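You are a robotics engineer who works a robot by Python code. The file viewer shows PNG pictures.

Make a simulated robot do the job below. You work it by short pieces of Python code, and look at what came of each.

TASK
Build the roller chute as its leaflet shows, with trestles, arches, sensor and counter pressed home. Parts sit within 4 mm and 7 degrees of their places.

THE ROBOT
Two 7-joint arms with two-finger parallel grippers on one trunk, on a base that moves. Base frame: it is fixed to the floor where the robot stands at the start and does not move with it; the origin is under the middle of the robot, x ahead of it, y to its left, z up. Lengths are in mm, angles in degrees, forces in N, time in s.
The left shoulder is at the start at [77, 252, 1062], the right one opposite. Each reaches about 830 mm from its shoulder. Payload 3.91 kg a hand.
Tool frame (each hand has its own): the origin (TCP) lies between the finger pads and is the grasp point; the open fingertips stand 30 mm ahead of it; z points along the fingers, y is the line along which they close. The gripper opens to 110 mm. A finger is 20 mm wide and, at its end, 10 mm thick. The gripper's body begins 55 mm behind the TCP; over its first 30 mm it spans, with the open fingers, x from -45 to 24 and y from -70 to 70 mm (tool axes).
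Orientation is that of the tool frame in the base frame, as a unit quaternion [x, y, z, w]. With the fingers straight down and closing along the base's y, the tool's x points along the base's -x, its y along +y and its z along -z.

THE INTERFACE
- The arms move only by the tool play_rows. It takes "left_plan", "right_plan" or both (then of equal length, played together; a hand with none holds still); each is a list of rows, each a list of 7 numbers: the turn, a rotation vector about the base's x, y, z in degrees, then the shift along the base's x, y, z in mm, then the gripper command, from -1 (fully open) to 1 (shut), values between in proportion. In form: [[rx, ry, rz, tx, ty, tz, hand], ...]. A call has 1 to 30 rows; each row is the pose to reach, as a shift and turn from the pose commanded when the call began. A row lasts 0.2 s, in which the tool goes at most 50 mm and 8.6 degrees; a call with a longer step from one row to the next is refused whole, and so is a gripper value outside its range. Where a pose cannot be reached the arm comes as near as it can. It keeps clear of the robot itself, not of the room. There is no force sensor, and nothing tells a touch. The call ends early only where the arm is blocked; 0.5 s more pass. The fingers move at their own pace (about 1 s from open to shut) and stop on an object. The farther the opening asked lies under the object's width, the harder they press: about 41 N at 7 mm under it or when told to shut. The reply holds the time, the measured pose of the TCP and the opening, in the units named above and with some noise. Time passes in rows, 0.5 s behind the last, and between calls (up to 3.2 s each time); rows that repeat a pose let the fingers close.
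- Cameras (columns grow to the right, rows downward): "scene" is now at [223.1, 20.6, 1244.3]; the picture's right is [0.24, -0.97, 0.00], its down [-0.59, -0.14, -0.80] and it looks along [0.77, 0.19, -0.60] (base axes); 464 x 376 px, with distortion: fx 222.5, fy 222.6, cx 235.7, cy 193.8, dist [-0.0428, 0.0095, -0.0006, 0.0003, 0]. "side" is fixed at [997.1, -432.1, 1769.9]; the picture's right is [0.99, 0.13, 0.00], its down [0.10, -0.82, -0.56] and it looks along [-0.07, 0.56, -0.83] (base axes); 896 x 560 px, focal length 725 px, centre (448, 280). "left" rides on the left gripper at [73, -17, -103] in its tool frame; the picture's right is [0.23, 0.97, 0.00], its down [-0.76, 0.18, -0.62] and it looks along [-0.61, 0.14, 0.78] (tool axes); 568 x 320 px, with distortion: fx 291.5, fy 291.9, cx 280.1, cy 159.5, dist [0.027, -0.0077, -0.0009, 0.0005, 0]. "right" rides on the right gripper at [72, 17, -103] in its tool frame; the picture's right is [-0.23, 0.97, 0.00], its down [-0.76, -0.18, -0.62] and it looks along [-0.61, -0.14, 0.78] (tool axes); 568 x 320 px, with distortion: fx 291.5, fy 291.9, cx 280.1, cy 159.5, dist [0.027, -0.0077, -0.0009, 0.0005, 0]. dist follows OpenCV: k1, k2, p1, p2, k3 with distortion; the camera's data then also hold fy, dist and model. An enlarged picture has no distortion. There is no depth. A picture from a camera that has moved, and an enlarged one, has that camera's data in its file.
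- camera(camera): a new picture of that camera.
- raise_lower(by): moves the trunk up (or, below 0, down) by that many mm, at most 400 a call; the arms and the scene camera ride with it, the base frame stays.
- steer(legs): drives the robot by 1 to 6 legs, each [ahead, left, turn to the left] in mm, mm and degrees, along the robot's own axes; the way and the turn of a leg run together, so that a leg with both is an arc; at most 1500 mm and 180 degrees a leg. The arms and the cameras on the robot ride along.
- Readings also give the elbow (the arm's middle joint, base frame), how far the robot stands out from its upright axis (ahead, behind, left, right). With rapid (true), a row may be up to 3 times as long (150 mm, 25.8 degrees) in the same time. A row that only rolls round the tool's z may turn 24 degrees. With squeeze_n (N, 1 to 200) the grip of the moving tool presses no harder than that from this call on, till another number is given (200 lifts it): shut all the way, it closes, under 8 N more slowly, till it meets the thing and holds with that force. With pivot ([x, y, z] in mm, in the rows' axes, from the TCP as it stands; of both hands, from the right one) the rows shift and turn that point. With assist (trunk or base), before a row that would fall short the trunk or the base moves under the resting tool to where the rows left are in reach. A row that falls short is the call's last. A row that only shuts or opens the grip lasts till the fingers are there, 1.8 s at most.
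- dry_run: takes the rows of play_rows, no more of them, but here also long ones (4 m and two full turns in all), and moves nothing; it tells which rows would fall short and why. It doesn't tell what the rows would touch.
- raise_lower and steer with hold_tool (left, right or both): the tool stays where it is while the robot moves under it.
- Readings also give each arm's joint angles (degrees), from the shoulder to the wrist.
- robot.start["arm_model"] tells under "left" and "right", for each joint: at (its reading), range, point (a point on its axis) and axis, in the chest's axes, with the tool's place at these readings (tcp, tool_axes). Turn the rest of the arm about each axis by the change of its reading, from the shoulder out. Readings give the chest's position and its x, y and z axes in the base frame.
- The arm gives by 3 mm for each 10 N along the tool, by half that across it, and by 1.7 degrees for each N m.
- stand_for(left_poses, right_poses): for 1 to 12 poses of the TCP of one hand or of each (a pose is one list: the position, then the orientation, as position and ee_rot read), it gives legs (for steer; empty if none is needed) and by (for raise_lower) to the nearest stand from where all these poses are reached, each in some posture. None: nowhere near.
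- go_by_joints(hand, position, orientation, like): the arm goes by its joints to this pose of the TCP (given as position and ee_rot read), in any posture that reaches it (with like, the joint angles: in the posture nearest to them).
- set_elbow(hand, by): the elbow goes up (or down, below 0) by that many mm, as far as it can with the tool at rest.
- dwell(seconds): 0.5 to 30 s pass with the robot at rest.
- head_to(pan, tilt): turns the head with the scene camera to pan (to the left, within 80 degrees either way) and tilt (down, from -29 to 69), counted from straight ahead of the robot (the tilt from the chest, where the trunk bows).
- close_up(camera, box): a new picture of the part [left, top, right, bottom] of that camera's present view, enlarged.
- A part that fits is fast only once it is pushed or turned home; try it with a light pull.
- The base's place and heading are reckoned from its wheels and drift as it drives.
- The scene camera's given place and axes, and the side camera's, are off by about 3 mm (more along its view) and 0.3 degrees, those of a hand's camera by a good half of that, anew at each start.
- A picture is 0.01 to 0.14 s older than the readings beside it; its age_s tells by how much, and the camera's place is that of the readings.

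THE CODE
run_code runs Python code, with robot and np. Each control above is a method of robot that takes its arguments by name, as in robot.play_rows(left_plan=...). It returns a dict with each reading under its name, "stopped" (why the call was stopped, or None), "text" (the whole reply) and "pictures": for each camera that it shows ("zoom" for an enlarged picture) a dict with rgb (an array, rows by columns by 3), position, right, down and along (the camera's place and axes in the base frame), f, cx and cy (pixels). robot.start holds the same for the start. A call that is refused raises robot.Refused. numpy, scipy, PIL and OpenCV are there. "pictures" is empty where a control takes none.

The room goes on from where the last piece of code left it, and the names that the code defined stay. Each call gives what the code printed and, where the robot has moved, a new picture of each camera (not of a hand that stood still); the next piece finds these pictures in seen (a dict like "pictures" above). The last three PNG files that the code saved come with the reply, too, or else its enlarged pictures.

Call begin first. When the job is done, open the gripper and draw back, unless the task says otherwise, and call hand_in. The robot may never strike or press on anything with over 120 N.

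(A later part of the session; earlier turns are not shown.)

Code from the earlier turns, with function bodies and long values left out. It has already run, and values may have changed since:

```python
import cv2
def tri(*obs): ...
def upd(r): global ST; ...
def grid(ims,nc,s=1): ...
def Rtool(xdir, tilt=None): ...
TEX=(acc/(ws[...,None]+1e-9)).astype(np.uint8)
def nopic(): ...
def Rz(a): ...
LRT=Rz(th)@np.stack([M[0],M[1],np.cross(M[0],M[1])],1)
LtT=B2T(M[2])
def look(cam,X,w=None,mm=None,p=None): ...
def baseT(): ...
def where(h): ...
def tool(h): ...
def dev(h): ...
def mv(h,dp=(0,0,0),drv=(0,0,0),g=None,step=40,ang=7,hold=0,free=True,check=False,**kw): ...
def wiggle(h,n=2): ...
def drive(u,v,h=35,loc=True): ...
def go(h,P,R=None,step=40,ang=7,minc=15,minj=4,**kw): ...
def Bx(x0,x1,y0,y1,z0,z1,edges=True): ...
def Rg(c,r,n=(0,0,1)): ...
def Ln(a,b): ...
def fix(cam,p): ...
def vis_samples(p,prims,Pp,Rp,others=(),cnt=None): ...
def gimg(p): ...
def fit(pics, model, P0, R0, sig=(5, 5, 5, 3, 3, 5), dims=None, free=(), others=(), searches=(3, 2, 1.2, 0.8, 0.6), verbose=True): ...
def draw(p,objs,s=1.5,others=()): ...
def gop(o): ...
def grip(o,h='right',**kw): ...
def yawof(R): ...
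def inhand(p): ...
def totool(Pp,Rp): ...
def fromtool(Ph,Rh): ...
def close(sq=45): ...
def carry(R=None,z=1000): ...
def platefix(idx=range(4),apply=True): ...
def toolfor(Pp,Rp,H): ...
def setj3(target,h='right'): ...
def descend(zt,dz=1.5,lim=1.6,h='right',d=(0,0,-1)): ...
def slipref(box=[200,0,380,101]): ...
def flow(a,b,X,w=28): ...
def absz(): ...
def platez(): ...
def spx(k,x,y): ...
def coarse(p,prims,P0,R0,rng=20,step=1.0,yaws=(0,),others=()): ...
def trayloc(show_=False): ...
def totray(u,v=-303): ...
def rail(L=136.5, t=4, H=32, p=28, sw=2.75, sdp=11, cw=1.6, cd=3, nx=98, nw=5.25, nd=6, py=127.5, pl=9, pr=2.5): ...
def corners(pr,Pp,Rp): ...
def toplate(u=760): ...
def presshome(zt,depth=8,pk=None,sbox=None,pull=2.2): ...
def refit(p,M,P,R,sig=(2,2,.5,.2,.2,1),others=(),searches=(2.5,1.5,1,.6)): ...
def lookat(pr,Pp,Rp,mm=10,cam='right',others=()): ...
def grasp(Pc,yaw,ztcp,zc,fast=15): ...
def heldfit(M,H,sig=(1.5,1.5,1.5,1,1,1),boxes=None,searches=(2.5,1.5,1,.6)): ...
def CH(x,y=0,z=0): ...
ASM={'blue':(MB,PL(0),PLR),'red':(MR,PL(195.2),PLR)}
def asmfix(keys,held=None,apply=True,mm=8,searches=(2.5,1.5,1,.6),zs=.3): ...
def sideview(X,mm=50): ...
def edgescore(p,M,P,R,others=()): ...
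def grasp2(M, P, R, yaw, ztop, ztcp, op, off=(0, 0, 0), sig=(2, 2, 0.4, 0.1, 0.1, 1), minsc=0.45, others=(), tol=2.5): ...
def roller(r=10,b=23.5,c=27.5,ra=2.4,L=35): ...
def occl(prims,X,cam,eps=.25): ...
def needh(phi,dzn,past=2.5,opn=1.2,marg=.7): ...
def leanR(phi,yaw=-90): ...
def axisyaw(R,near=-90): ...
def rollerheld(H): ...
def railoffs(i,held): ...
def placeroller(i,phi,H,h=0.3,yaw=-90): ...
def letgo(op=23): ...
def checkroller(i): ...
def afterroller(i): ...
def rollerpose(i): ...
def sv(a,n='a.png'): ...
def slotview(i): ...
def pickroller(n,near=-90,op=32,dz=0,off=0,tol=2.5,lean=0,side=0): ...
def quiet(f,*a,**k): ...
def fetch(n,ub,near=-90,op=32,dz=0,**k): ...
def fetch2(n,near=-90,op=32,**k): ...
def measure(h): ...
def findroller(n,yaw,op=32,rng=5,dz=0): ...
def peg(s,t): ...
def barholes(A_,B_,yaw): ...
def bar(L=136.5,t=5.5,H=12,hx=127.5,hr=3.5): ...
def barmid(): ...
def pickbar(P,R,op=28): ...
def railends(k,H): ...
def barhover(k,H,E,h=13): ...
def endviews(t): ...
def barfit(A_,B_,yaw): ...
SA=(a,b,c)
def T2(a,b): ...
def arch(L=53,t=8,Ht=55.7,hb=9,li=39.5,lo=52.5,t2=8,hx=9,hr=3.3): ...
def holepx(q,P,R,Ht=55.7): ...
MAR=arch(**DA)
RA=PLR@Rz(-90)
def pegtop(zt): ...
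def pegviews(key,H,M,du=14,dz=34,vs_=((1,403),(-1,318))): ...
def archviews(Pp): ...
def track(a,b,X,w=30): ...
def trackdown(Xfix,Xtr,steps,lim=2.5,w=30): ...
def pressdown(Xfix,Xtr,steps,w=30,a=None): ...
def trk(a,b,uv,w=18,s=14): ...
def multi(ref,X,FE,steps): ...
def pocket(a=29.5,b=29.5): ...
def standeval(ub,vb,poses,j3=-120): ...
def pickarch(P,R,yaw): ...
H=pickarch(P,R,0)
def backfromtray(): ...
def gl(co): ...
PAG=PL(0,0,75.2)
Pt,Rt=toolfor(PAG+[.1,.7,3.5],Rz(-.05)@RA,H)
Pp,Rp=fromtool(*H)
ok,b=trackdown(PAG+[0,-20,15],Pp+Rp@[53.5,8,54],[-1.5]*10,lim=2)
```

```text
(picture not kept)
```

```python
XF=PAG+[0,-20,15];F2=dict(arch=(420,312),barN=(334,248),rail=(506,467),leg=(398,420))
r1=sideview(XF);zs=absz();print(zs,tool('right')[0][2])
b=multi(r1,XF,F2,[-1.5]*5)
zs=absz();print('ease to',zs);b=multi(r1,XF,F2,[zs-.1-tool('right')[0][2]])
upd(robot.dwell(seconds=1.0));r2=sideview(XF)
b=multi(r2,XF,F2,[.9,.9,-1.8]);sv(b['rgb'],'a.png');nopic()
```

```text
955.0433232650229 953.4543694297608
cmd 952.0 real 955.1 [0.5 0.3 3.1] [-0.2 -0.3 -0.2] arch [ 0.1 -0.4] barN [ 0.2 -0.2] rail [ 0.1 -0.1] leg [ 0.3 -0.2]
cmd 950.5 real 955.1 [0.4 0.6 4.6] [-0.1 -0.3 -0.2] arch [-0.5 -0.3] barN [ 0. -0.] rail [ 0. -0.] leg [-0.1  0. ]
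cmd 949.0 real 955.1 [0.3 0.6 6.1] [-0.1 -0.3 -0.2] arch [-0.6  0.1] barN [0. 0.] rail [ 0. -0.] leg [-0.1  0. ]
cmd 947.5 real 955.1 [0.3 0.7 7.6] [-0.1 -0.3 -0.2] arch [-0.7 -0.3] barN [ 0.3 -0.2] rail [ 0.1 -0.1] leg [ 0.1 -0.1]
cmd 946.0 real 955.1 [0.3 0.7 9.1] [-0.1 -0.3 -0.2] arch [-0.8 -0.4] barN [ 0.3 -0.2] rail [ 0.1 -0.1] leg [ 0.1 -0.2]
ease to 955.0666484929123
cmd 955.0 real 955.1 [0.4 0.7 0.1] [-0.1 -0.2 -0.2] arch [ 0.1 -0.5] barN [ 0.4 -0.3] rail [ 0.2 -0.2] leg [ 0.3 -0.2]
cmd 955.9 real 955.1 [ 0.4  0.7 -0.8] [-0.2 -0.2 -0.2] arch [ 0.1 -0. ] barN [-0.  0.] rail [0. 0.] leg [-0.  0.]
cmd 956.8 real 954.7 [-0.2  0.6 -2.1] [-0.1 -0.1 -0.1] arch [ 0.5 -0.1] barN [-0.  0.] rail [-0.  0.] leg [-0.1  0.1]
cmd 955.0 real 954.7 [-0.2  0.6 -0.3] [-0.1 -0.1 -0.1] arch [0.3 0.5] barN [-0.1  0.1] rail [-0.1  0. ] leg [-0.2  0.2]
at 2328 s; pictures: scene, side, a.png, n.png
```

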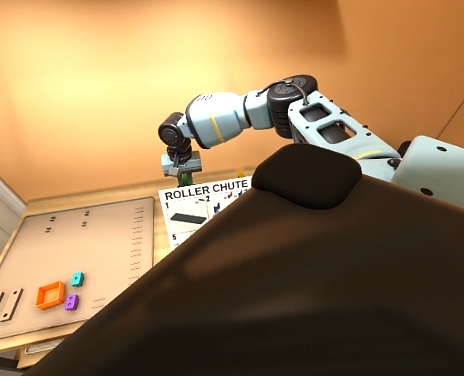

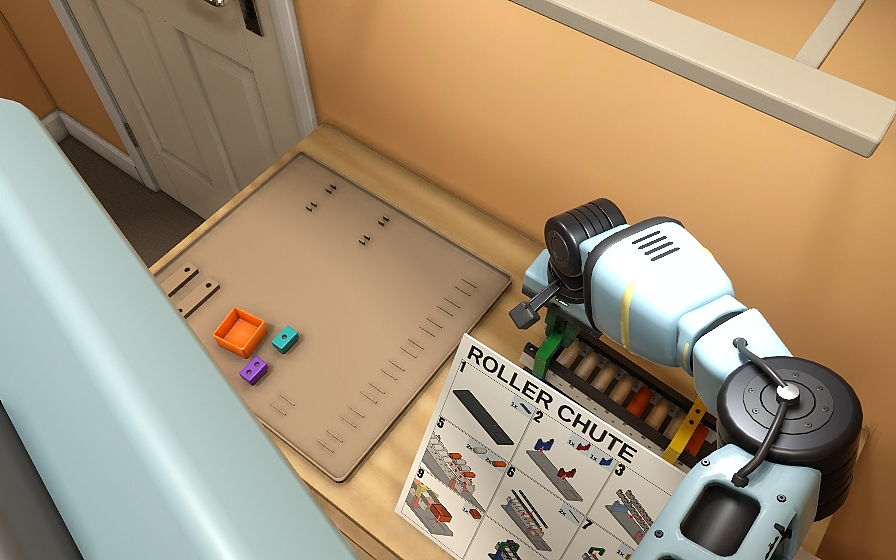

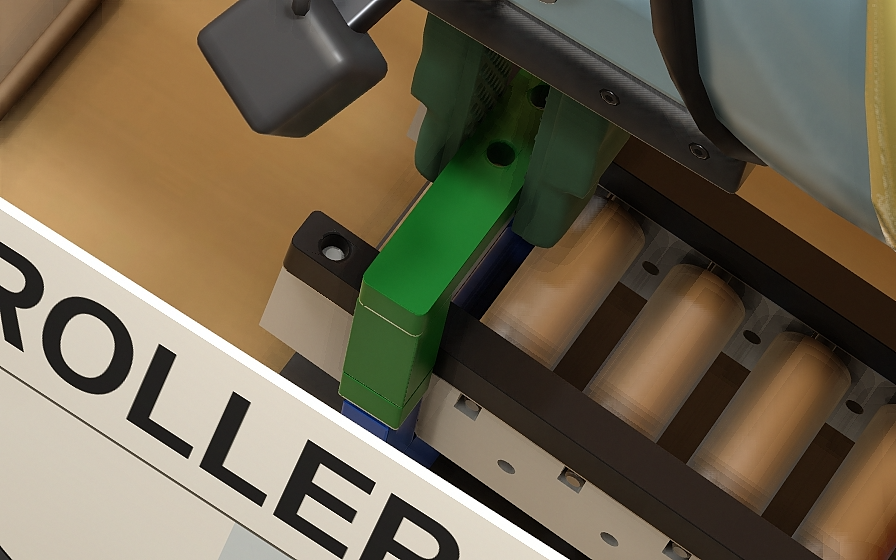

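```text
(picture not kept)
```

```python
mv('right',[0,0,-.8],free=False);Pp,Rp=fromtool(*H);Pp=np.r_[Pp[:2],Pp[2]+.8];grip(36);mv('right',[0,0,28],step=8);wiggle('right',1)
p=lookat(MAR,Pp,Rp,5);P2,R2=refit(p,MAR,Pp,Rp,sig=(2,2,.05,.05,.05,.6),searches=(2,1.2,.8,.6));print(Pp,P2)
ASM['archG']=(MAR,P2-[.1,.7,0],Rz(-90.15))
mv('right',[0,0,40]);grip(70);where('right')
sv(draw(p,[(MAR,P2,R2)],1),'a.png')
carry(Rtool(-90),z=1020);totray(200);drive(200,-480,35,loc=False);where('right');nopic()
```

```text
large innovation [-1.38 -1.26 -1.93]
fit dx [ 0.26 -0.25 -0.    0.02 -0.01 -0.5 ] n 222 of 266 med 0.15 sd [0.1  0.05 0.05 0.05 0.05 0.06] {}
[633.05 335.5  889.6 ] yaw -90.70
[633.3  335.76 889.61] [633.05 335.5  889.6 ]
large innovation [2.18 0.79 1.3 ]
right [ 635.35  333.01 1022.51] ypr [-90.19, 0.06, -0.47] open 69.7 q [103, 48, -109, 78, 98, -76, 64] elb [ 893.  175. 1280.] clr 129
coarse 0.31 (next 0.20) [9. 1.] 0
fit dx [-0.46  0.35 -0.    0.   -0.   -0.4 ] n 176 of 210 med 0.18 sd [0.28 0.29 0.05 0.02 0.02 0.05] {}
trayloc [8.54 1.35] 0.40 base [ 203.6 -308.3   34.9]
right [ 211.89  156.29 1020.11] ypr [-90.23, 0.17, -0.46] open 69.7 q [104, 50, -111, 80, 98, -75, 63] elb [ 467.   -5. 1282.] clr 192
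at 2361 s; pictures: scene, right, left, side, a.png, n.png
```

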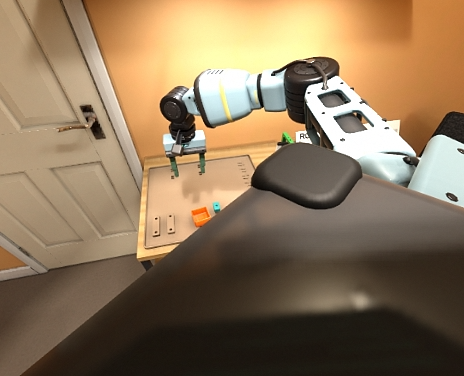

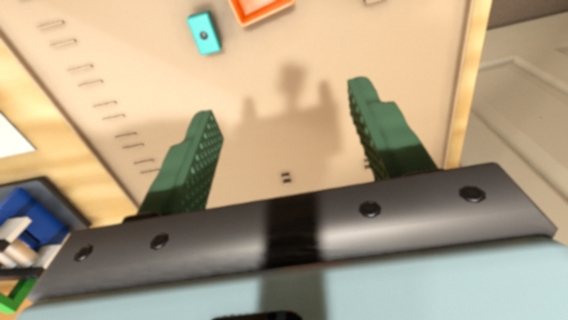

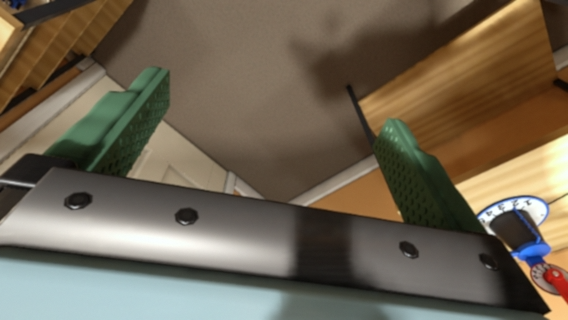

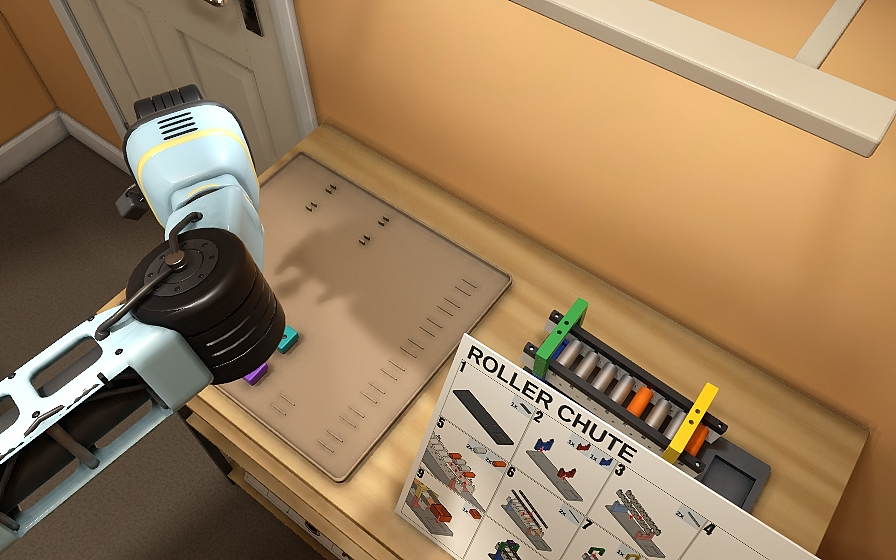

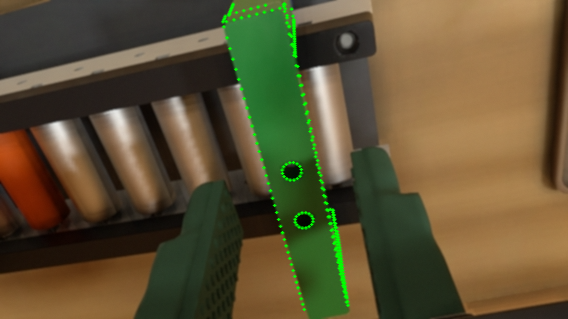

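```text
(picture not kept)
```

```python
XPu=np.array([286.5,78.5,820]);XTe=np.array([287,143.5,820]);BV={'pu':[],'te':[]}
grip(90)
Rt=Rtool(-90)
go('right',[295,150,930],Rt);go('right',[295,150,880],Rt,step=20);wiggle('right',2);BV['te'].append(look('right',XTe,w=110))
go('right',[295,85,880],Rt,step=25);wiggle('right',2);BV['pu'].append(look('right',XPu,w=110))
Rt=Rtool(0);go('right',[295,95,910],Rtool(-90));go('right',[300,90,910],Rt);go('right',[310,90,880],Rt,step=20);wiggle('right',2);BV['pu'].append(look('right',XPu,w=110))
go('right',[310,155,880],Rt,step=25);wiggle('right',2);BV['te'].append(look('right',XTe,w=110))
sv(grid([q['rgb'] for k in BV for q in BV[k]],2),'a.png');where('right');nopic()
```

```text
large innovation [0.5  0.02 5.84]
right [310.2  155.18 880.47] ypr [-0.17, -0.05, 0.02] open 89.6 q [91, 57, -117, 79, 94, -58, -34] elb [ 511.  -16. 1230.] clr 147
at 2402 s; pictures: scene, right, side, a.png, n.png
```

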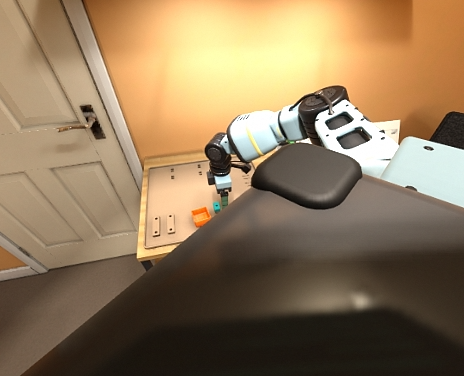

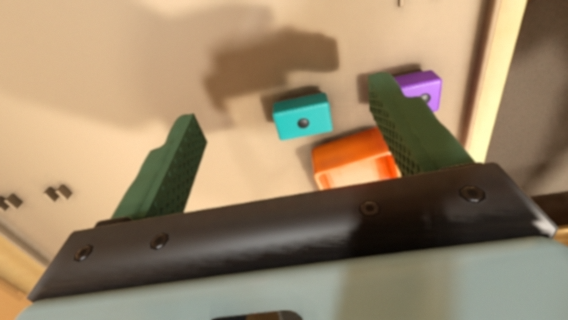

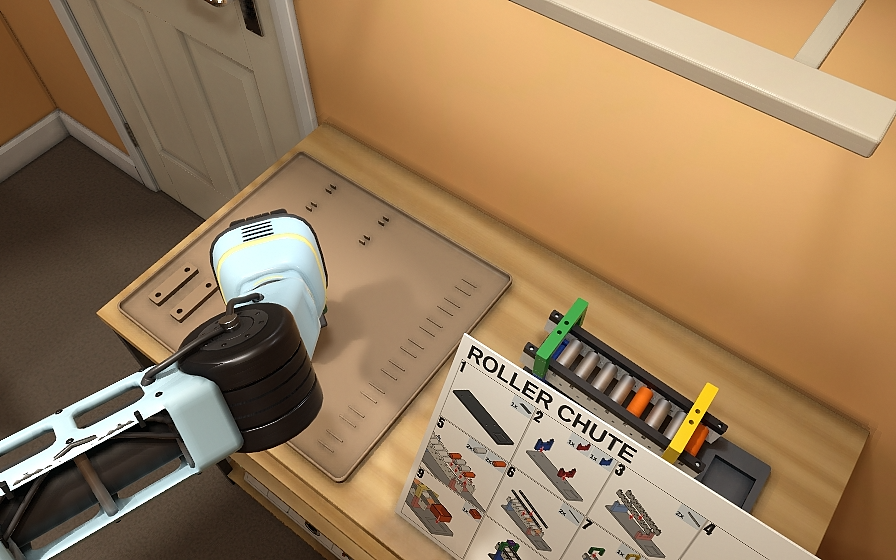

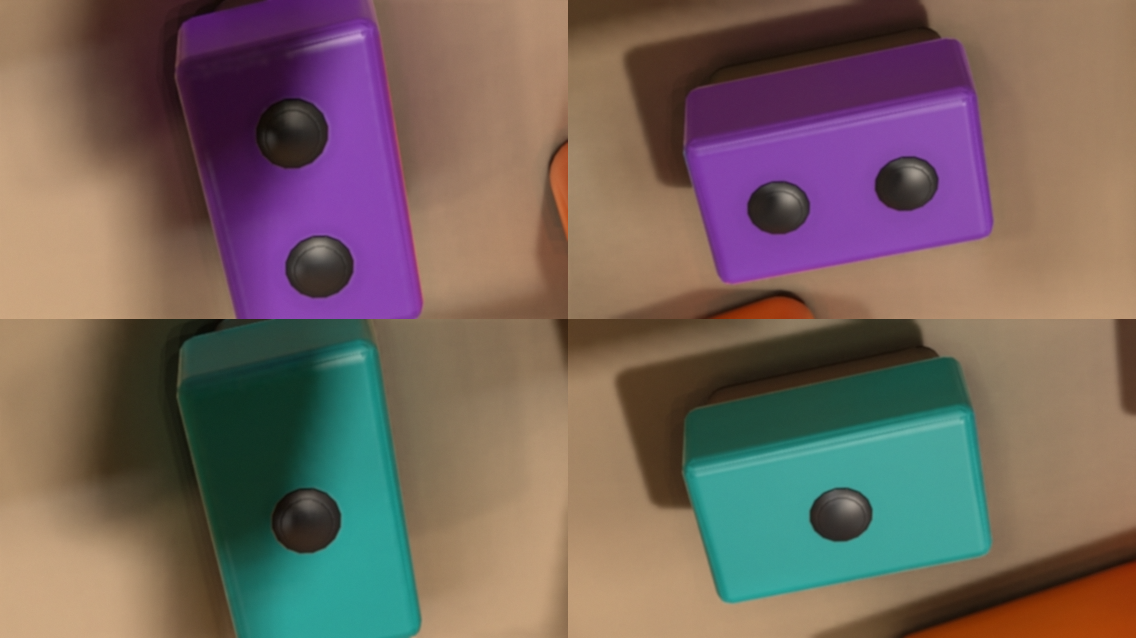

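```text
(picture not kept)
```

```python
p1,p2=BV['pu'];t1,t2=BV['te']
print(tri((p1,292,133),(p2,338,183)),tri((p1,319,266),(p2,210,207)),tri((t1,306,201),(t2,273,195)))
def block(L=18,w=11,h=16,dots=(-8,8),r=3.7):
    return [Bx(-L,L,-w,w,-h,0)]+[Rg((x,0,.3),r) for x in dots]
BLK={}
for k,X,dots in(('pu',XPu,(-8,8)),('te',XTe,(0,))):
    f=lambda L,w,h,r,dx,dots=dots: block(L,w,h,tuple(np.sign(x)*dx for x in dots),r)
    P,R,D=fit(BV[k],f,np.r_[X[:2],828],Rz(-90),sig=(3,3,3,.05,.05,2),dims=dict(L=18,w=11,h=16,r=3.7,dx=8),free=['L','w','h','r','dx'],searches=(3,3,2,1.2,.8,.6));print(k,P,yawof(R));BLK[k]=(f(**D),P,R,D)
sv(grid([draw(q,[BLK[k][:3]],1) for k in BV for q in BV[k]],2),'a.png')
```

```text
(array([284.96,  72.79, 826.26]), [0.5, 0.5]) (array([285.11,  88.92, 826.25]), [0.5, 0.5]) (array([285.46, 145.96, 826.  ]), [0.5, 0.5])
fit dx [-2.   -1.79 -3.01  0.    0.   -0.21] n 187 of 213 med 0.11 sd [0.06 0.06 0.16 0.05 0.05 0.23] {'L': 17.86, 'w': 10.81, 'h': 15.3, 'r': 3.92, 'dx': 8.12}
pu [284.71  80.5  824.99] -90.213548163076
fit dx [-2.2  -1.7  -2.78 -0.    0.   -0.14] n 164 of 182 med 0.12 sd [0.06 0.06 0.18 0.05 0.05 0.24] {'L': 17.73, 'w': 10.86, 'h': 15.27, 'r': 3.88, 'dx': 8.0}
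te [285.3  145.7  825.22] -90.14044515611933
at 2402 s; pictures: a.png
```

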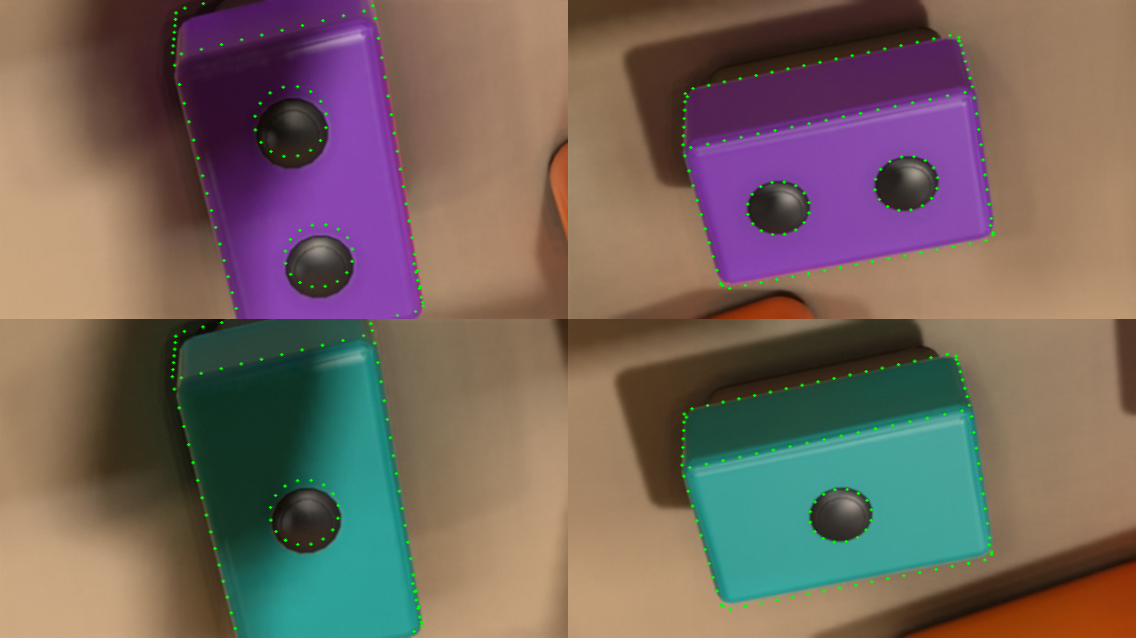

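```python
XB_=np.array([221,115,820.]);BNV=[]
go('right',[310,155,900]);go('right',[215,128,900],Rtool(0));wiggle('right',2);BNV.append(look('right',XB_,w=200))
go('right',[235,115,900],Rtool(-90));wiggle('right',2);BNV.append(look('right',XB_,w=200))
sv(grid([q['rgb'] for q in BNV],2),'a.png');where('right');nopic()
```

```text
right [234.35 114.21 900.08] ypr [-89.62, 0.39, -0.96] open 89.6 q [95, 52, -118, 86, 91, -59, 69] elb [ 478.   -7. 1242.] clr 201
at 2416 s; pictures: scene, right, side, a.png, n.png
```

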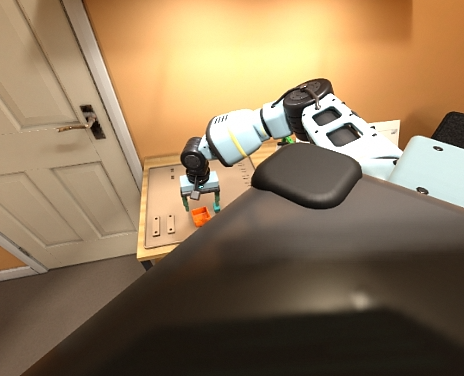

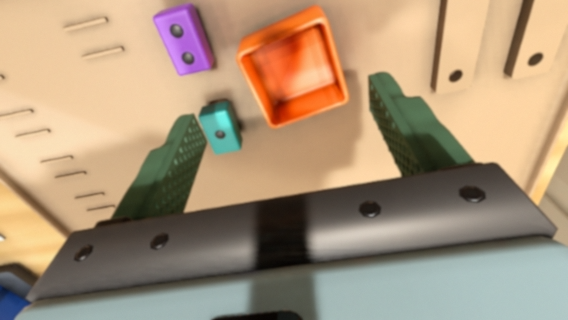

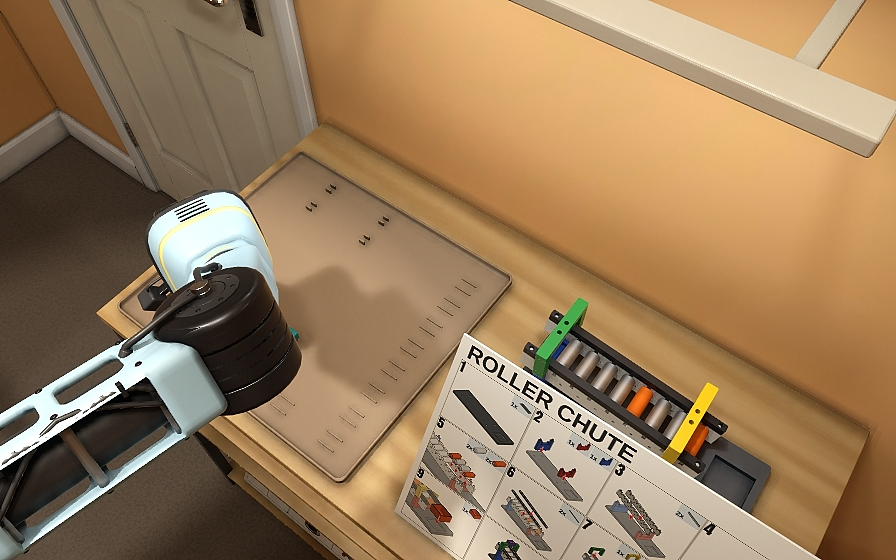

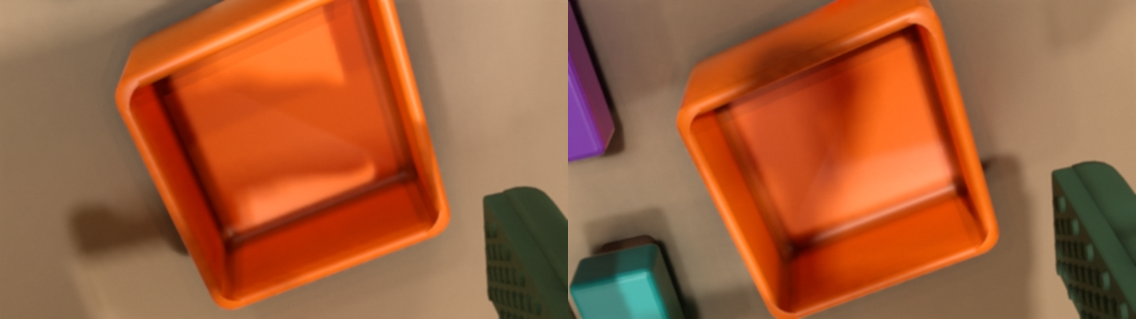

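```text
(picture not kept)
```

```python
def binm(a=28,Hb=34,ai=25,c=4):
    o=[Bx(-a,a,-a,a,0,Hb,edges=False)]
    for s in(1,-1):
        for zz in(Hb,): o+=[Ln((-a+c,s*a,zz),(a-c,s*a,zz)),Ln((s*a,-a+c,zz),(s*a,a-c,zz)),Ln((-ai+c,s*ai,zz),(ai-c,s*ai,zz)),Ln((s*ai,-ai+c,zz),(s*ai,ai-c,zz))]
        o+=[Ln((-a+c,s*a,1),(a-c,s*a,1)),Ln((s*a,-a+c,1),(s*a,a-c,1))]
    return o
b1,b2=BNV
for a_,b_ in[((116,100),(777-568,322)),((225,311),(1002-568,248)),((454,226),(943-568,12))]: print(tri((b1,*a_),(b2,*b_)))
PBn,RBn,DBn=fit(BNV,binm,np.array([220.5,114,803.5]),Rz(10.5),sig=(3,3,.3,.05,.05,2),dims=dict(a=28,Hb=33,ai=25,c=4),free=['a','Hb','ai'],searches=(3,3,2,1.2,.8,.6));print(PBn,yawof(RBn))
sv(grid([draw(q,[(binm(**DBn),PBn,RBn)],1) for q in BNV],2),'a.png');sv(draw(SA[2],[(binm(**DBn),PBn-[0,3,0],RBn)]+[(BLK[k][0],BLK[k][1]-[0,3,-1.3],BLK[k][2]) for k in BLK],1),'a2.png')
```

```text
(array([246.22, 144.77, 835.64]), [0.1, 0.1])
(array([192.36, 136.5 , 834.53]), [1.6, 1.6])
(array([200.37,  82.68, 834.06]), [2.7, 2.7])
fit dx [ 2.2   0.41 -0.05 -0.02  0.   -1.29] n 345 of 392 med 0.08 sd [0.04 0.05 0.29 0.05 0.05 0.1 ] {'a': 27.84, 'Hb': 26.39, 'ai': 27.85}
[222.59 114.8  803.45] 9.212133507762195
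at 2416 s; pictures: a.png, a2.png
```

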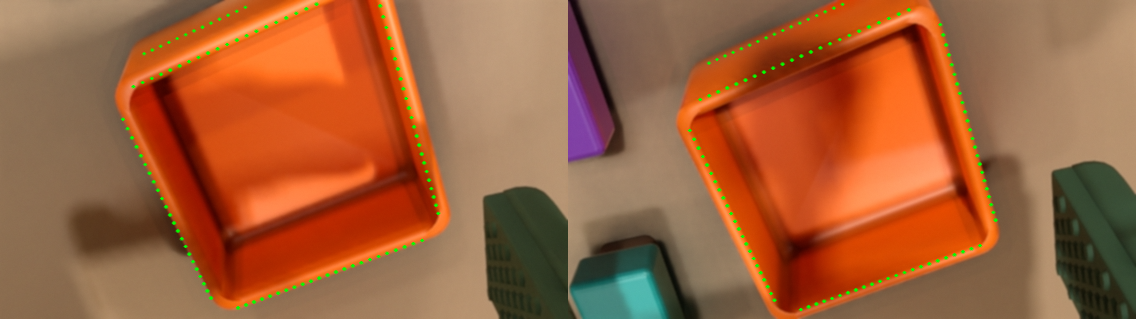

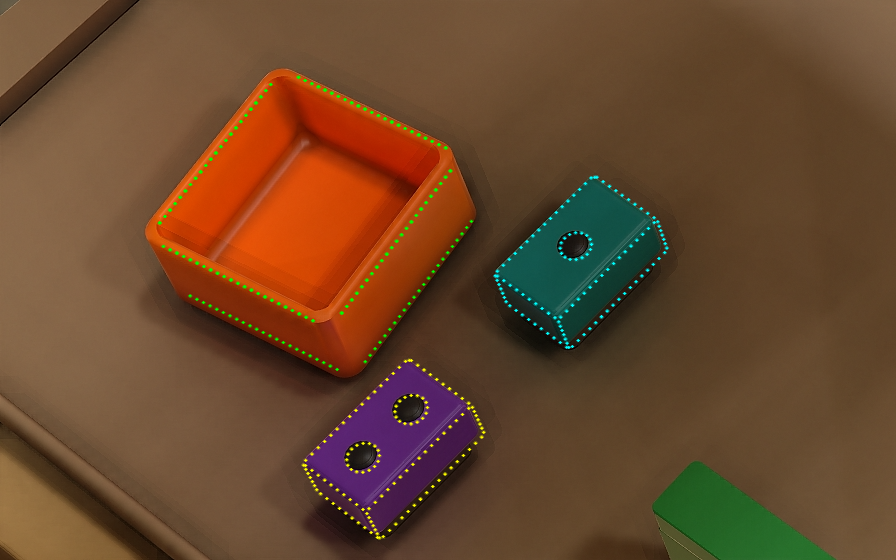

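```python
MPu=block(17.7,10.7,14.8,(-8.05,8.05),3.85);MTe=block(17.7,10.7,14.8,(0,),3.85)
BBX=[[230,60,330,116],[230,100,330,156]]
def pickblock(M,P,R):
    Pn,Rn=grasp2(M,P,R,-90,827.5,842.5,30,sig=(2,2,.2,.05,.05,.8))
    p=lookat(M,Pn,Rn,4);P2,R2=refit(p,M,Pn,Rn,sig=(2,2,.2,.05,.05,.8),searches=(1.5,1.2,.8,.6));H=totool(P2,R2);print(H[0],dev('right'))
    if abs(H[0][1]-.8)>2: raise RuntimeError('off centre')
    if abs(H[0][1]-.8)>.3: mv('right',tool('right')[1]@[0,H[0][1]-.8,0],free=False)
    close(20);close(200);H=(np.array([H[0][0],.8,H[0][2]]),H[1])
    for i in range(5): mv('right',[0,0,2],free=False);print(dev('right')[0],end=' ')
    mv('right',[0,0,70],step=20)
    H,ph=heldfit(M,H,sig=(1.5,1,.5,.5,.5,.8),searches=(1.5,1.2,.8,.6))
    sv(grid([draw(p,[(M,P2,R2)],1)]+[draw(q,[(M,*H)],1) for q in ph],2),'a.png');where('right');return H
H=pickblock(MPu,np.array([285.3,80.9,826.2]),Rz(-90.2));nopic()
```

```text
fit dx [-0.45 -1.02  0.    0.   -0.   -0.5 ] n 135 of 135 med 0.16 sd [0.11 0.06 0.19 0.05 0.05 0.24] {}
[284.28  81.35 826.2 ] yaw -90.70
hover check shift [-1.02  0.45  0.  ] score 1.00
4.9:(-0.7 0.5 1.2|0.3 -0.0) 2.5:(-1.2 0.4 -0.0|0.3 0.0) 0.1:(-0.4 -0.0 0.5|0.2 0.0) 0.0:(-0.4 -0.0 0.6|0.2 0.0)
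4.0:(-0.1 0.3 0.2|0.2 0.0) 0.0:(0.1 0.3 0.9|0.2 -0.0)
fit dx [ 0.23  0.56  0.05 -0.01 -0.01  0.03] n 132 of 135 med 0.17 sd [0.13 0.06 0.19 0.05 0.05 0.25] {}
[284.85  81.11 826.25] yaw -90.67
[ 0.18  0.14 16.25] (array([0.08, 0.35, 0.86]), array([ 0.22, -0.04, -0.05]))
closed: opening 21.3 dev [-0.48  0.45  0.44] [ 0.21  0.03 -0.06]
closed: opening 20.8 dev [-0.48  0.45  0.44] [ 0.22  0.   -0.06]
[-0.73  0.33  0.32] [ 0.51  0.56 -0.13] [ 0.05  1.15 -0.18] [ 0.03  1.11 -0.26] [-0.61 -0.14 -0.31] held before [ 0.18  0.8  16.25]
fit dx [-0.06  0.15 -0.32 -0.11 -0.3  -0.2 ] n 94 of 96 med 0.11 sd [0.2  0.09 0.36 0.44 0.38 0.32] {}
held [ 0.13  0.65 16.57] [[1.0, 0.0062, -0.0064], [0.0061, -1.0, -0.0019], [-0.0064, 0.0019, -1.0]]
right [285.99  80.71 922.71] ypr [-90.58, 0.16, -0.0] open 20.8 q [99, 62, -120, 100, 86, -63, 74] elb [ 538.  -27. 1255.] clr 190
at 2440 s; pictures: scene, right, side, a.png, n.png
```

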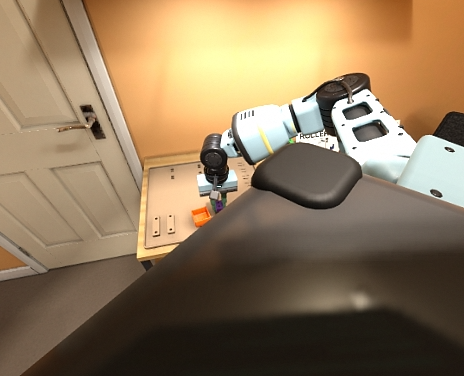

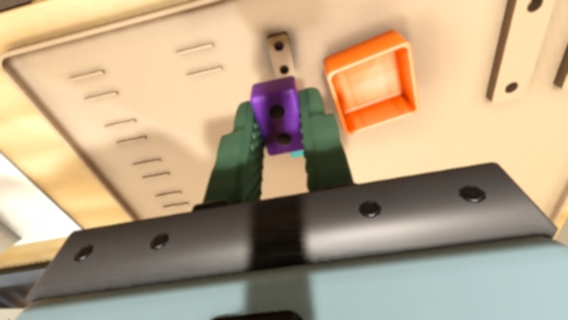

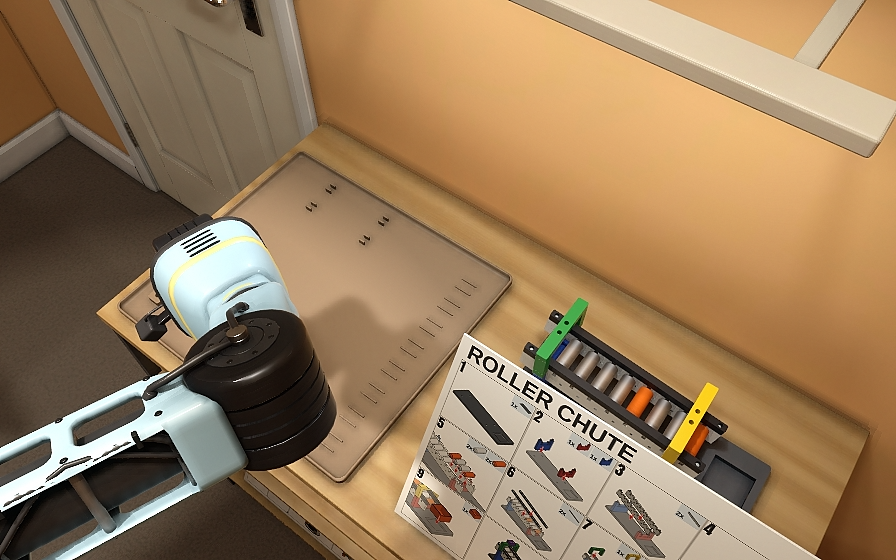

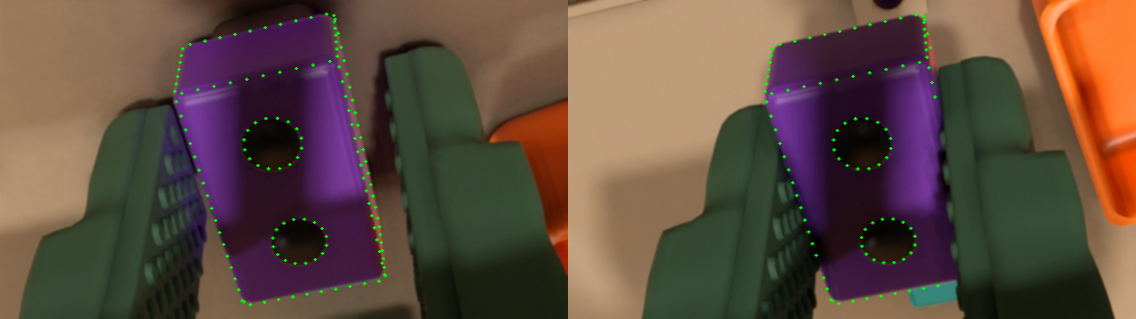

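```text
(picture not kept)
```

```python
def holder(hx=9,r=3,L=16,w=7.5): return [Bx(-L,L,-w,w,-7.5,0)]+[Rg((s*hx,0,0),r) for s in(1,-1)]
def holdercheck(P2):
    wiggle('right',2);q=look('right',np.r_[P2[:2],811],w=100)
    Ph,Rh,Dh=fit([q],holder,np.r_[P2[:2],811.4],Rz(-90.3),sig=(2,2,.05,.05,.05,1),dims=dict(hx=9,r=3,L=16,w=7.5),free=['hx','r','L','w'],searches=(2,2,1.2,.8,.6));print(Ph,yawof(Rh))
    sv(grid([q['rgb'],draw(q,[(holder(**Dh),Ph,Rh)],1)],2),'a.png');return Ph
mv('right',[8,-6,-20]);Ph=holdercheck(np.array([284.85,81.1]));nopic()
```

```text
fit dx [ 0.76 -0.26 -0.    0.   -0.   -0.31] n 68 of 88 med 0.03 sd [0.14 0.07 0.05 0.05 0.05 0.37] {'hx': 9.07, 'r': 3.5, 'L': 16.09, 'w': 7.97}
[284.59  80.34 811.4 ] -90.6140601308347
at 2445 s; pictures: scene, right, side, a.png, n.png
```

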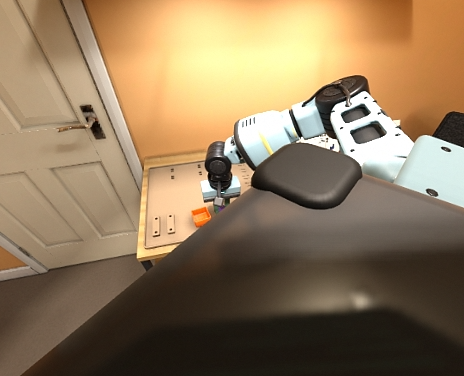

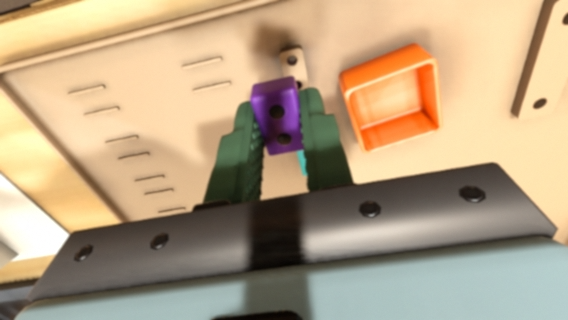

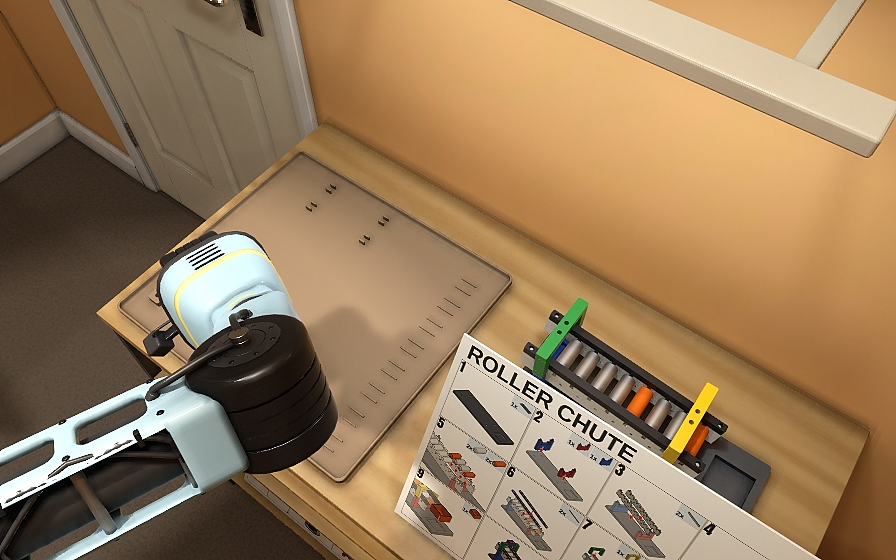

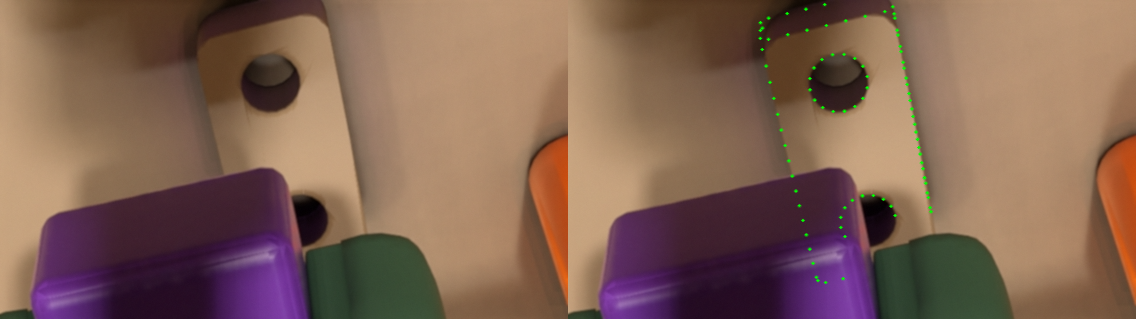

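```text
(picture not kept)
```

```python
H=(np.array([.8,.7,15.5]),H[1])
def backfromtray(z=1030):
    P,R=tool('right');go('right',[P[0],P[1],z]);b=baseT();go('right',[b[0]+15,b[1]+637,z],Rtool(-90));drive(b[0],-303,35,loc=False);go('right',[tool('right')[0][0],337,z])
backfromtray();toplate(660);where('right')
LP8=lambda x,y: LtT+LRT@[x,y,0]
sv(look('side',LP8(60,250),w=150)['rgb'],'a.png')
sv(TEX[280:594,:] if False else cv2.resize(TEX[230:594],None,fx=1.5,fy=1.5,interpolation=cv2.INTER_CUBIC),'a2.png');nopic()
```

```text
large innovation [-0.03 -0.07  3.79]
large innovation [0.68 1.57 8.23]
loc 31 [3.3, -1.16, 0.03, 0.0, 0.0, 0.49] px 0.08 base [ 657.59 -296.17   35.19]
right [ 671.26  353.38 1037.63] ypr [-90.04, 0.61, -0.2] open 20.8 q [106, 49, -112, 77, 99, -77, 61] elb [ 918.  179. 1290.] clr 137
at 2469 s; pictures: scene, right, left, side, a.png, a2.png, n.png
```

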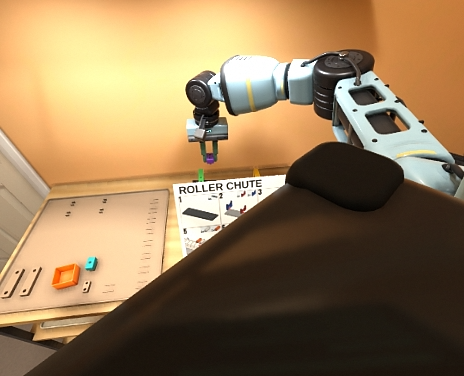

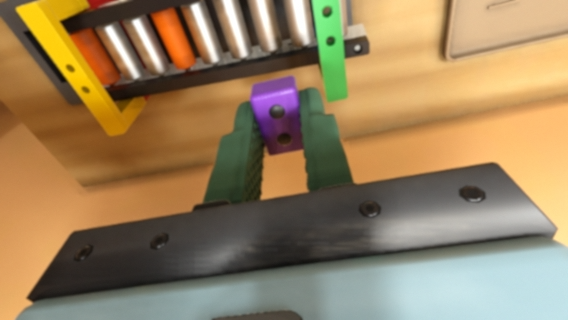

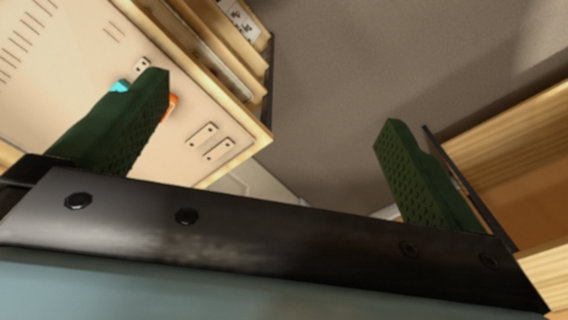

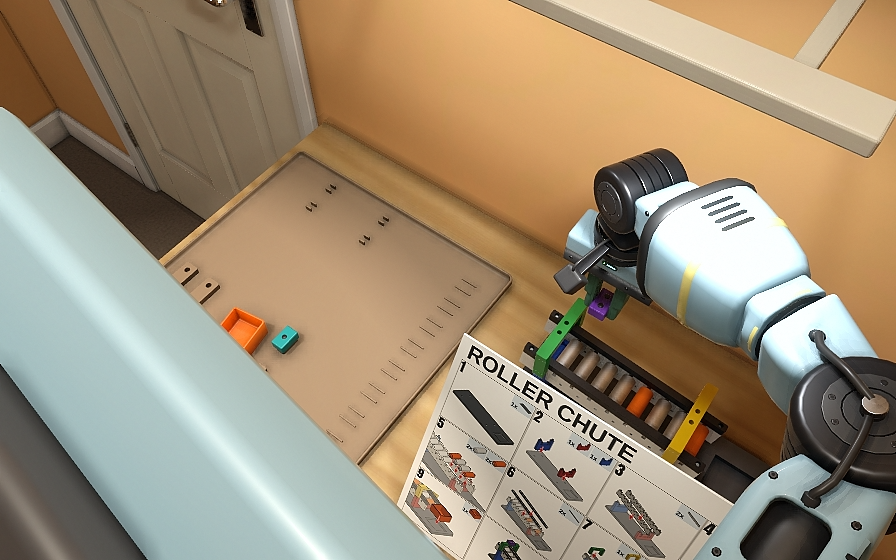

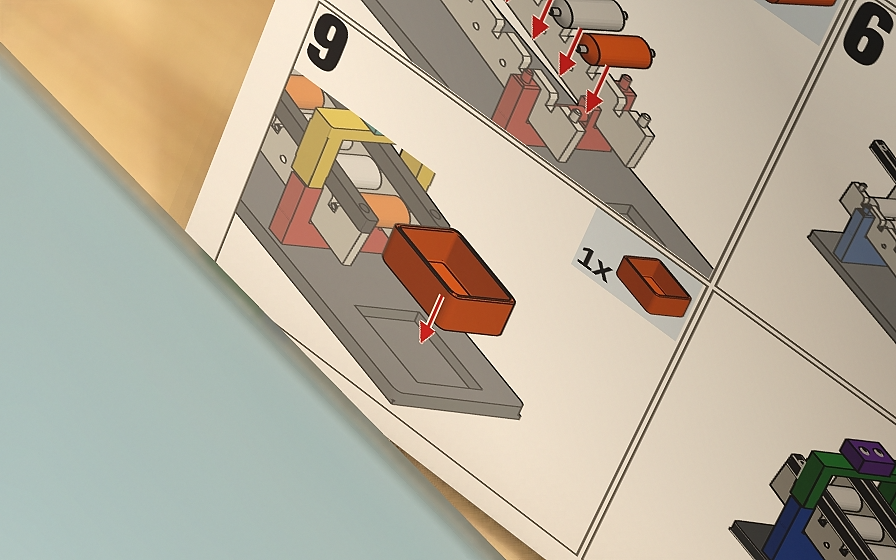

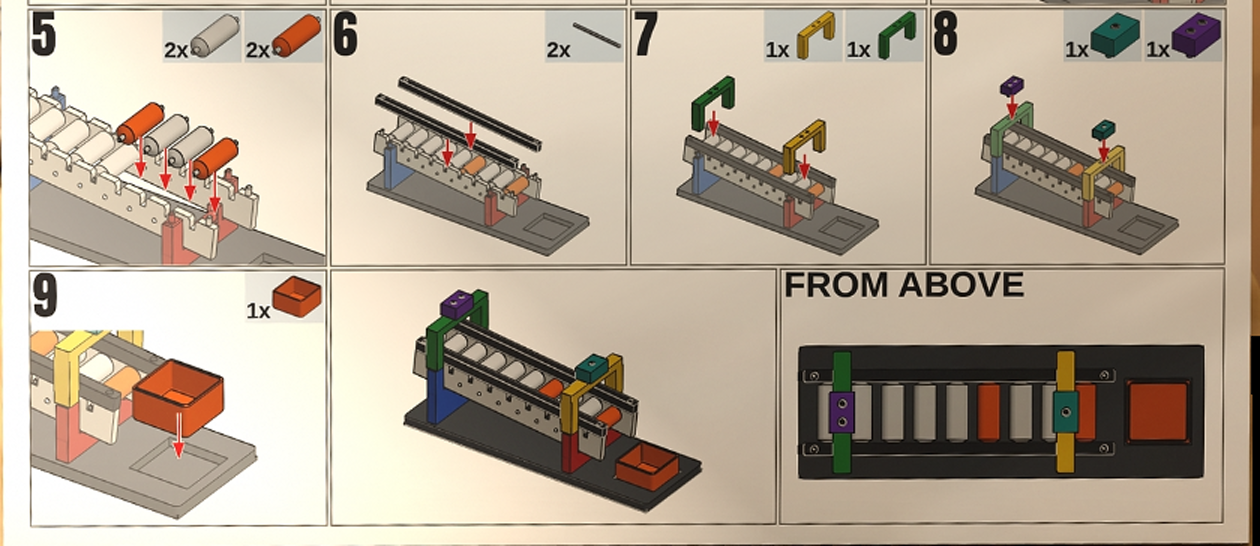

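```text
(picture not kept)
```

```python
def holeviews(key,M,H):
    Ma,Pa,Ra=ASM[key];Pa=Pa+[0,0,1.0];top=Pa+[0,0,54];Rt=Rz(-90.15)@H[1].T;res=[];o=[]
    for du,dv in((12,31),(3,30)):
        P=np.array([top[0]+du,top[1]+dv,top[2]+50])
        go('right',np.r_[P[:2],max(P[2],tool('right')[0][2])],Rt,step=25);go('right',P+[0,0,6],Rt,step=10);go('right',P,Rt,step=8);wiggle('right',2)
        oth=[(M,*fromtool(*H))];q=look('right',top+[0,-2,0],w=110)
        Pq,Rq,_=fit([q],Ma,Pa,Ra,sig=(2,2,.05,.02,.02,.4),others=oth,searches=(2,1.2,.8,.6));res.append(np.r_[Pq,yawof(Rq)]);o.append(draw(q,[(Ma,Pq,Rq)],1,oth))
    print(np.round(res,2).tolist(),Pa);sv(grid(o,2),'a.png');return np.mean(res,0)+[0,0,54,0]
E=holeviews('archG',MPu,H);where('right');nopic()
```

```text
large innovation [-0.75  2.06  9.31]
fit dx [-1.02  0.21  0.   -0.   -0.    0.05] n 66 of 66 med 0.12 sd [0.12 0.06 0.05 0.02 0.02 0.26] {}
fit dx [-0.61  0.32 -0.   -0.   -0.    0.11] n 67 of 67 med 0.11 sd [0.12 0.06 0.05 0.02 0.02 0.27] {}
[[633.16, 335.82, 890.6, -90.1], [633.27, 335.41, 890.6, -90.04]] [632.95 334.8  890.6 ]
right [635.76 365.15 994.23] ypr [-89.77, 0.47, 0.26] open 20.8 q [99, 41, -111, 66, 99, -74, 58] elb [ 871.  184. 1265.] clr 122
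at 2490 s; pictures: scene, right, side, a.png, n.png
```

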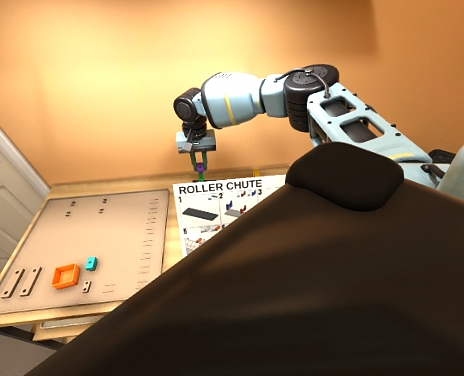

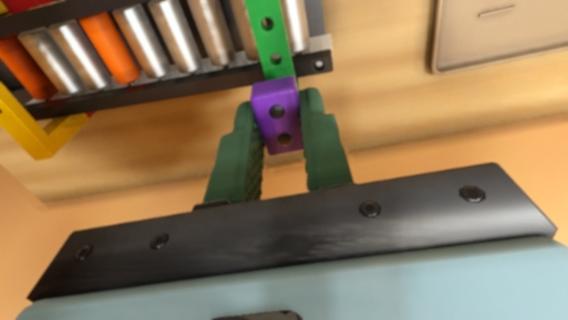

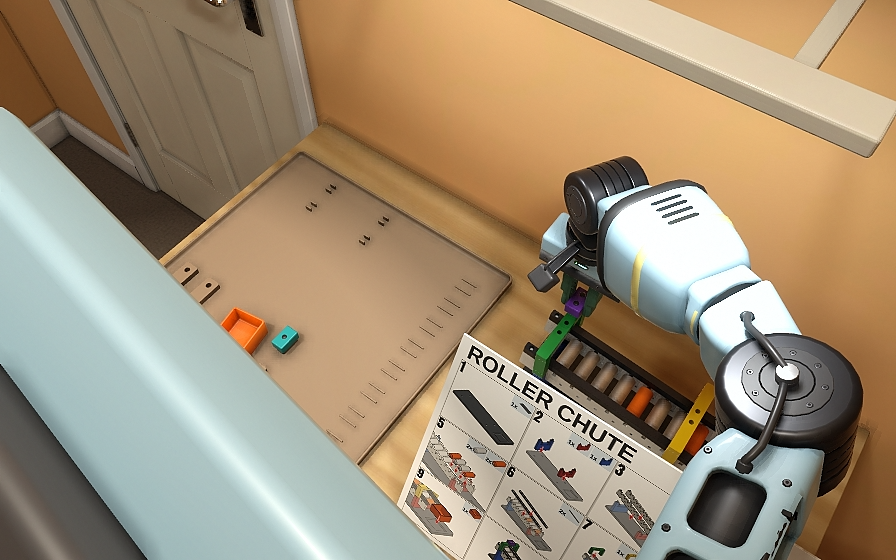

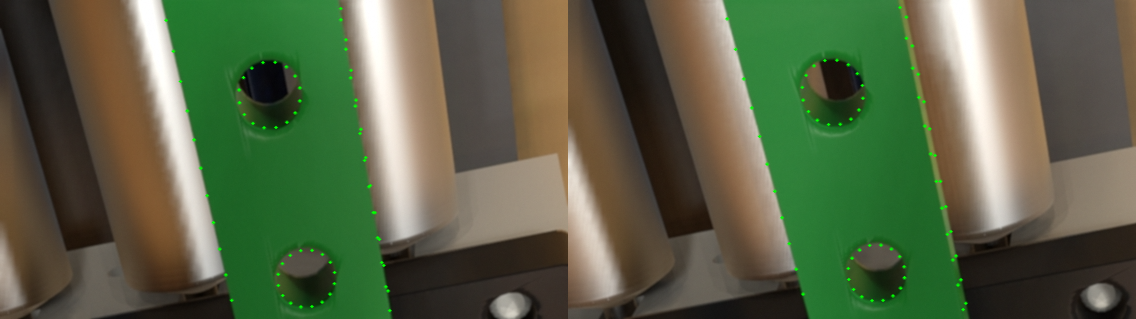

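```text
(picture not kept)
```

```python
def blockhover(E,H):
    Pt,Rt=toolfor(E[:3]+[0,0,15],Rz(E[3]),H)
    go('right',Pt+[0,0,20],Rt,step=10);go('right',Pt+[0,0,16],Rt,step=5);wiggle('right',2);go('right',Pt+[0,0,14],Rt,step=5);where('right');return Pt,Rt
Pt,Rt=blockhover(E,H)
XF=E[:3]+[0,0,10];Pp,Rp=fromtool(*H)
ok,b=trackdown(XF,Pp+Rp@[17.7,0,-4],[-1.3]*9,lim=2.2,w=24)
sv(b['rgb'],'a.png');nopic()
```

```text
right [633.82 336.23 989.24] ypr [-89.73, 0.32, 0.14] open 20.8 q [100, 44, -111, 75, 97, -73, 64] elb [ 885.  184. 1266.] clr 108
12.8 lag 1.39 side -1.09 [0.37 0.78 0.29] [-0.27 -0.09  0.06]
11.5 lag 1.31 side -0.83 [-0.62  0.53  0.17] [-0.21 -0.03 -0.01]
10.2 lag 1.42 side -0.98 [0.07 0.61 0.23] [-0.24 -0.18  0.12]
8.9 lag 1.40 side -0.03 [-0.18  0.79  0.01] [-0.24 -0.07 -0.  ]
7.6 lag 0.56 side 1.00 [ 0.08 -0.14  0.16] [-0.16 -0.04 -0.03]
6.3 lag 0.78 side 0.64 [-0.42 -0.05  0.27] [-0.18 -0.14  0.06]
5.0 lag 0.48 side -0.45 [-0.48  0.1   0.1 ] [-0.26 -0.1   0.02]
3.7 lag 1.08 side 0.13 [-0.66  1.   -0.27] [-0.15 -0.09  0.04]
2.4 lag 0.31 side -0.80 [0.26 0.15 0.5 ] [-0.19 -0.11 -0.05]
at 2507 s; pictures: scene, right, side, a.png, n.png
```

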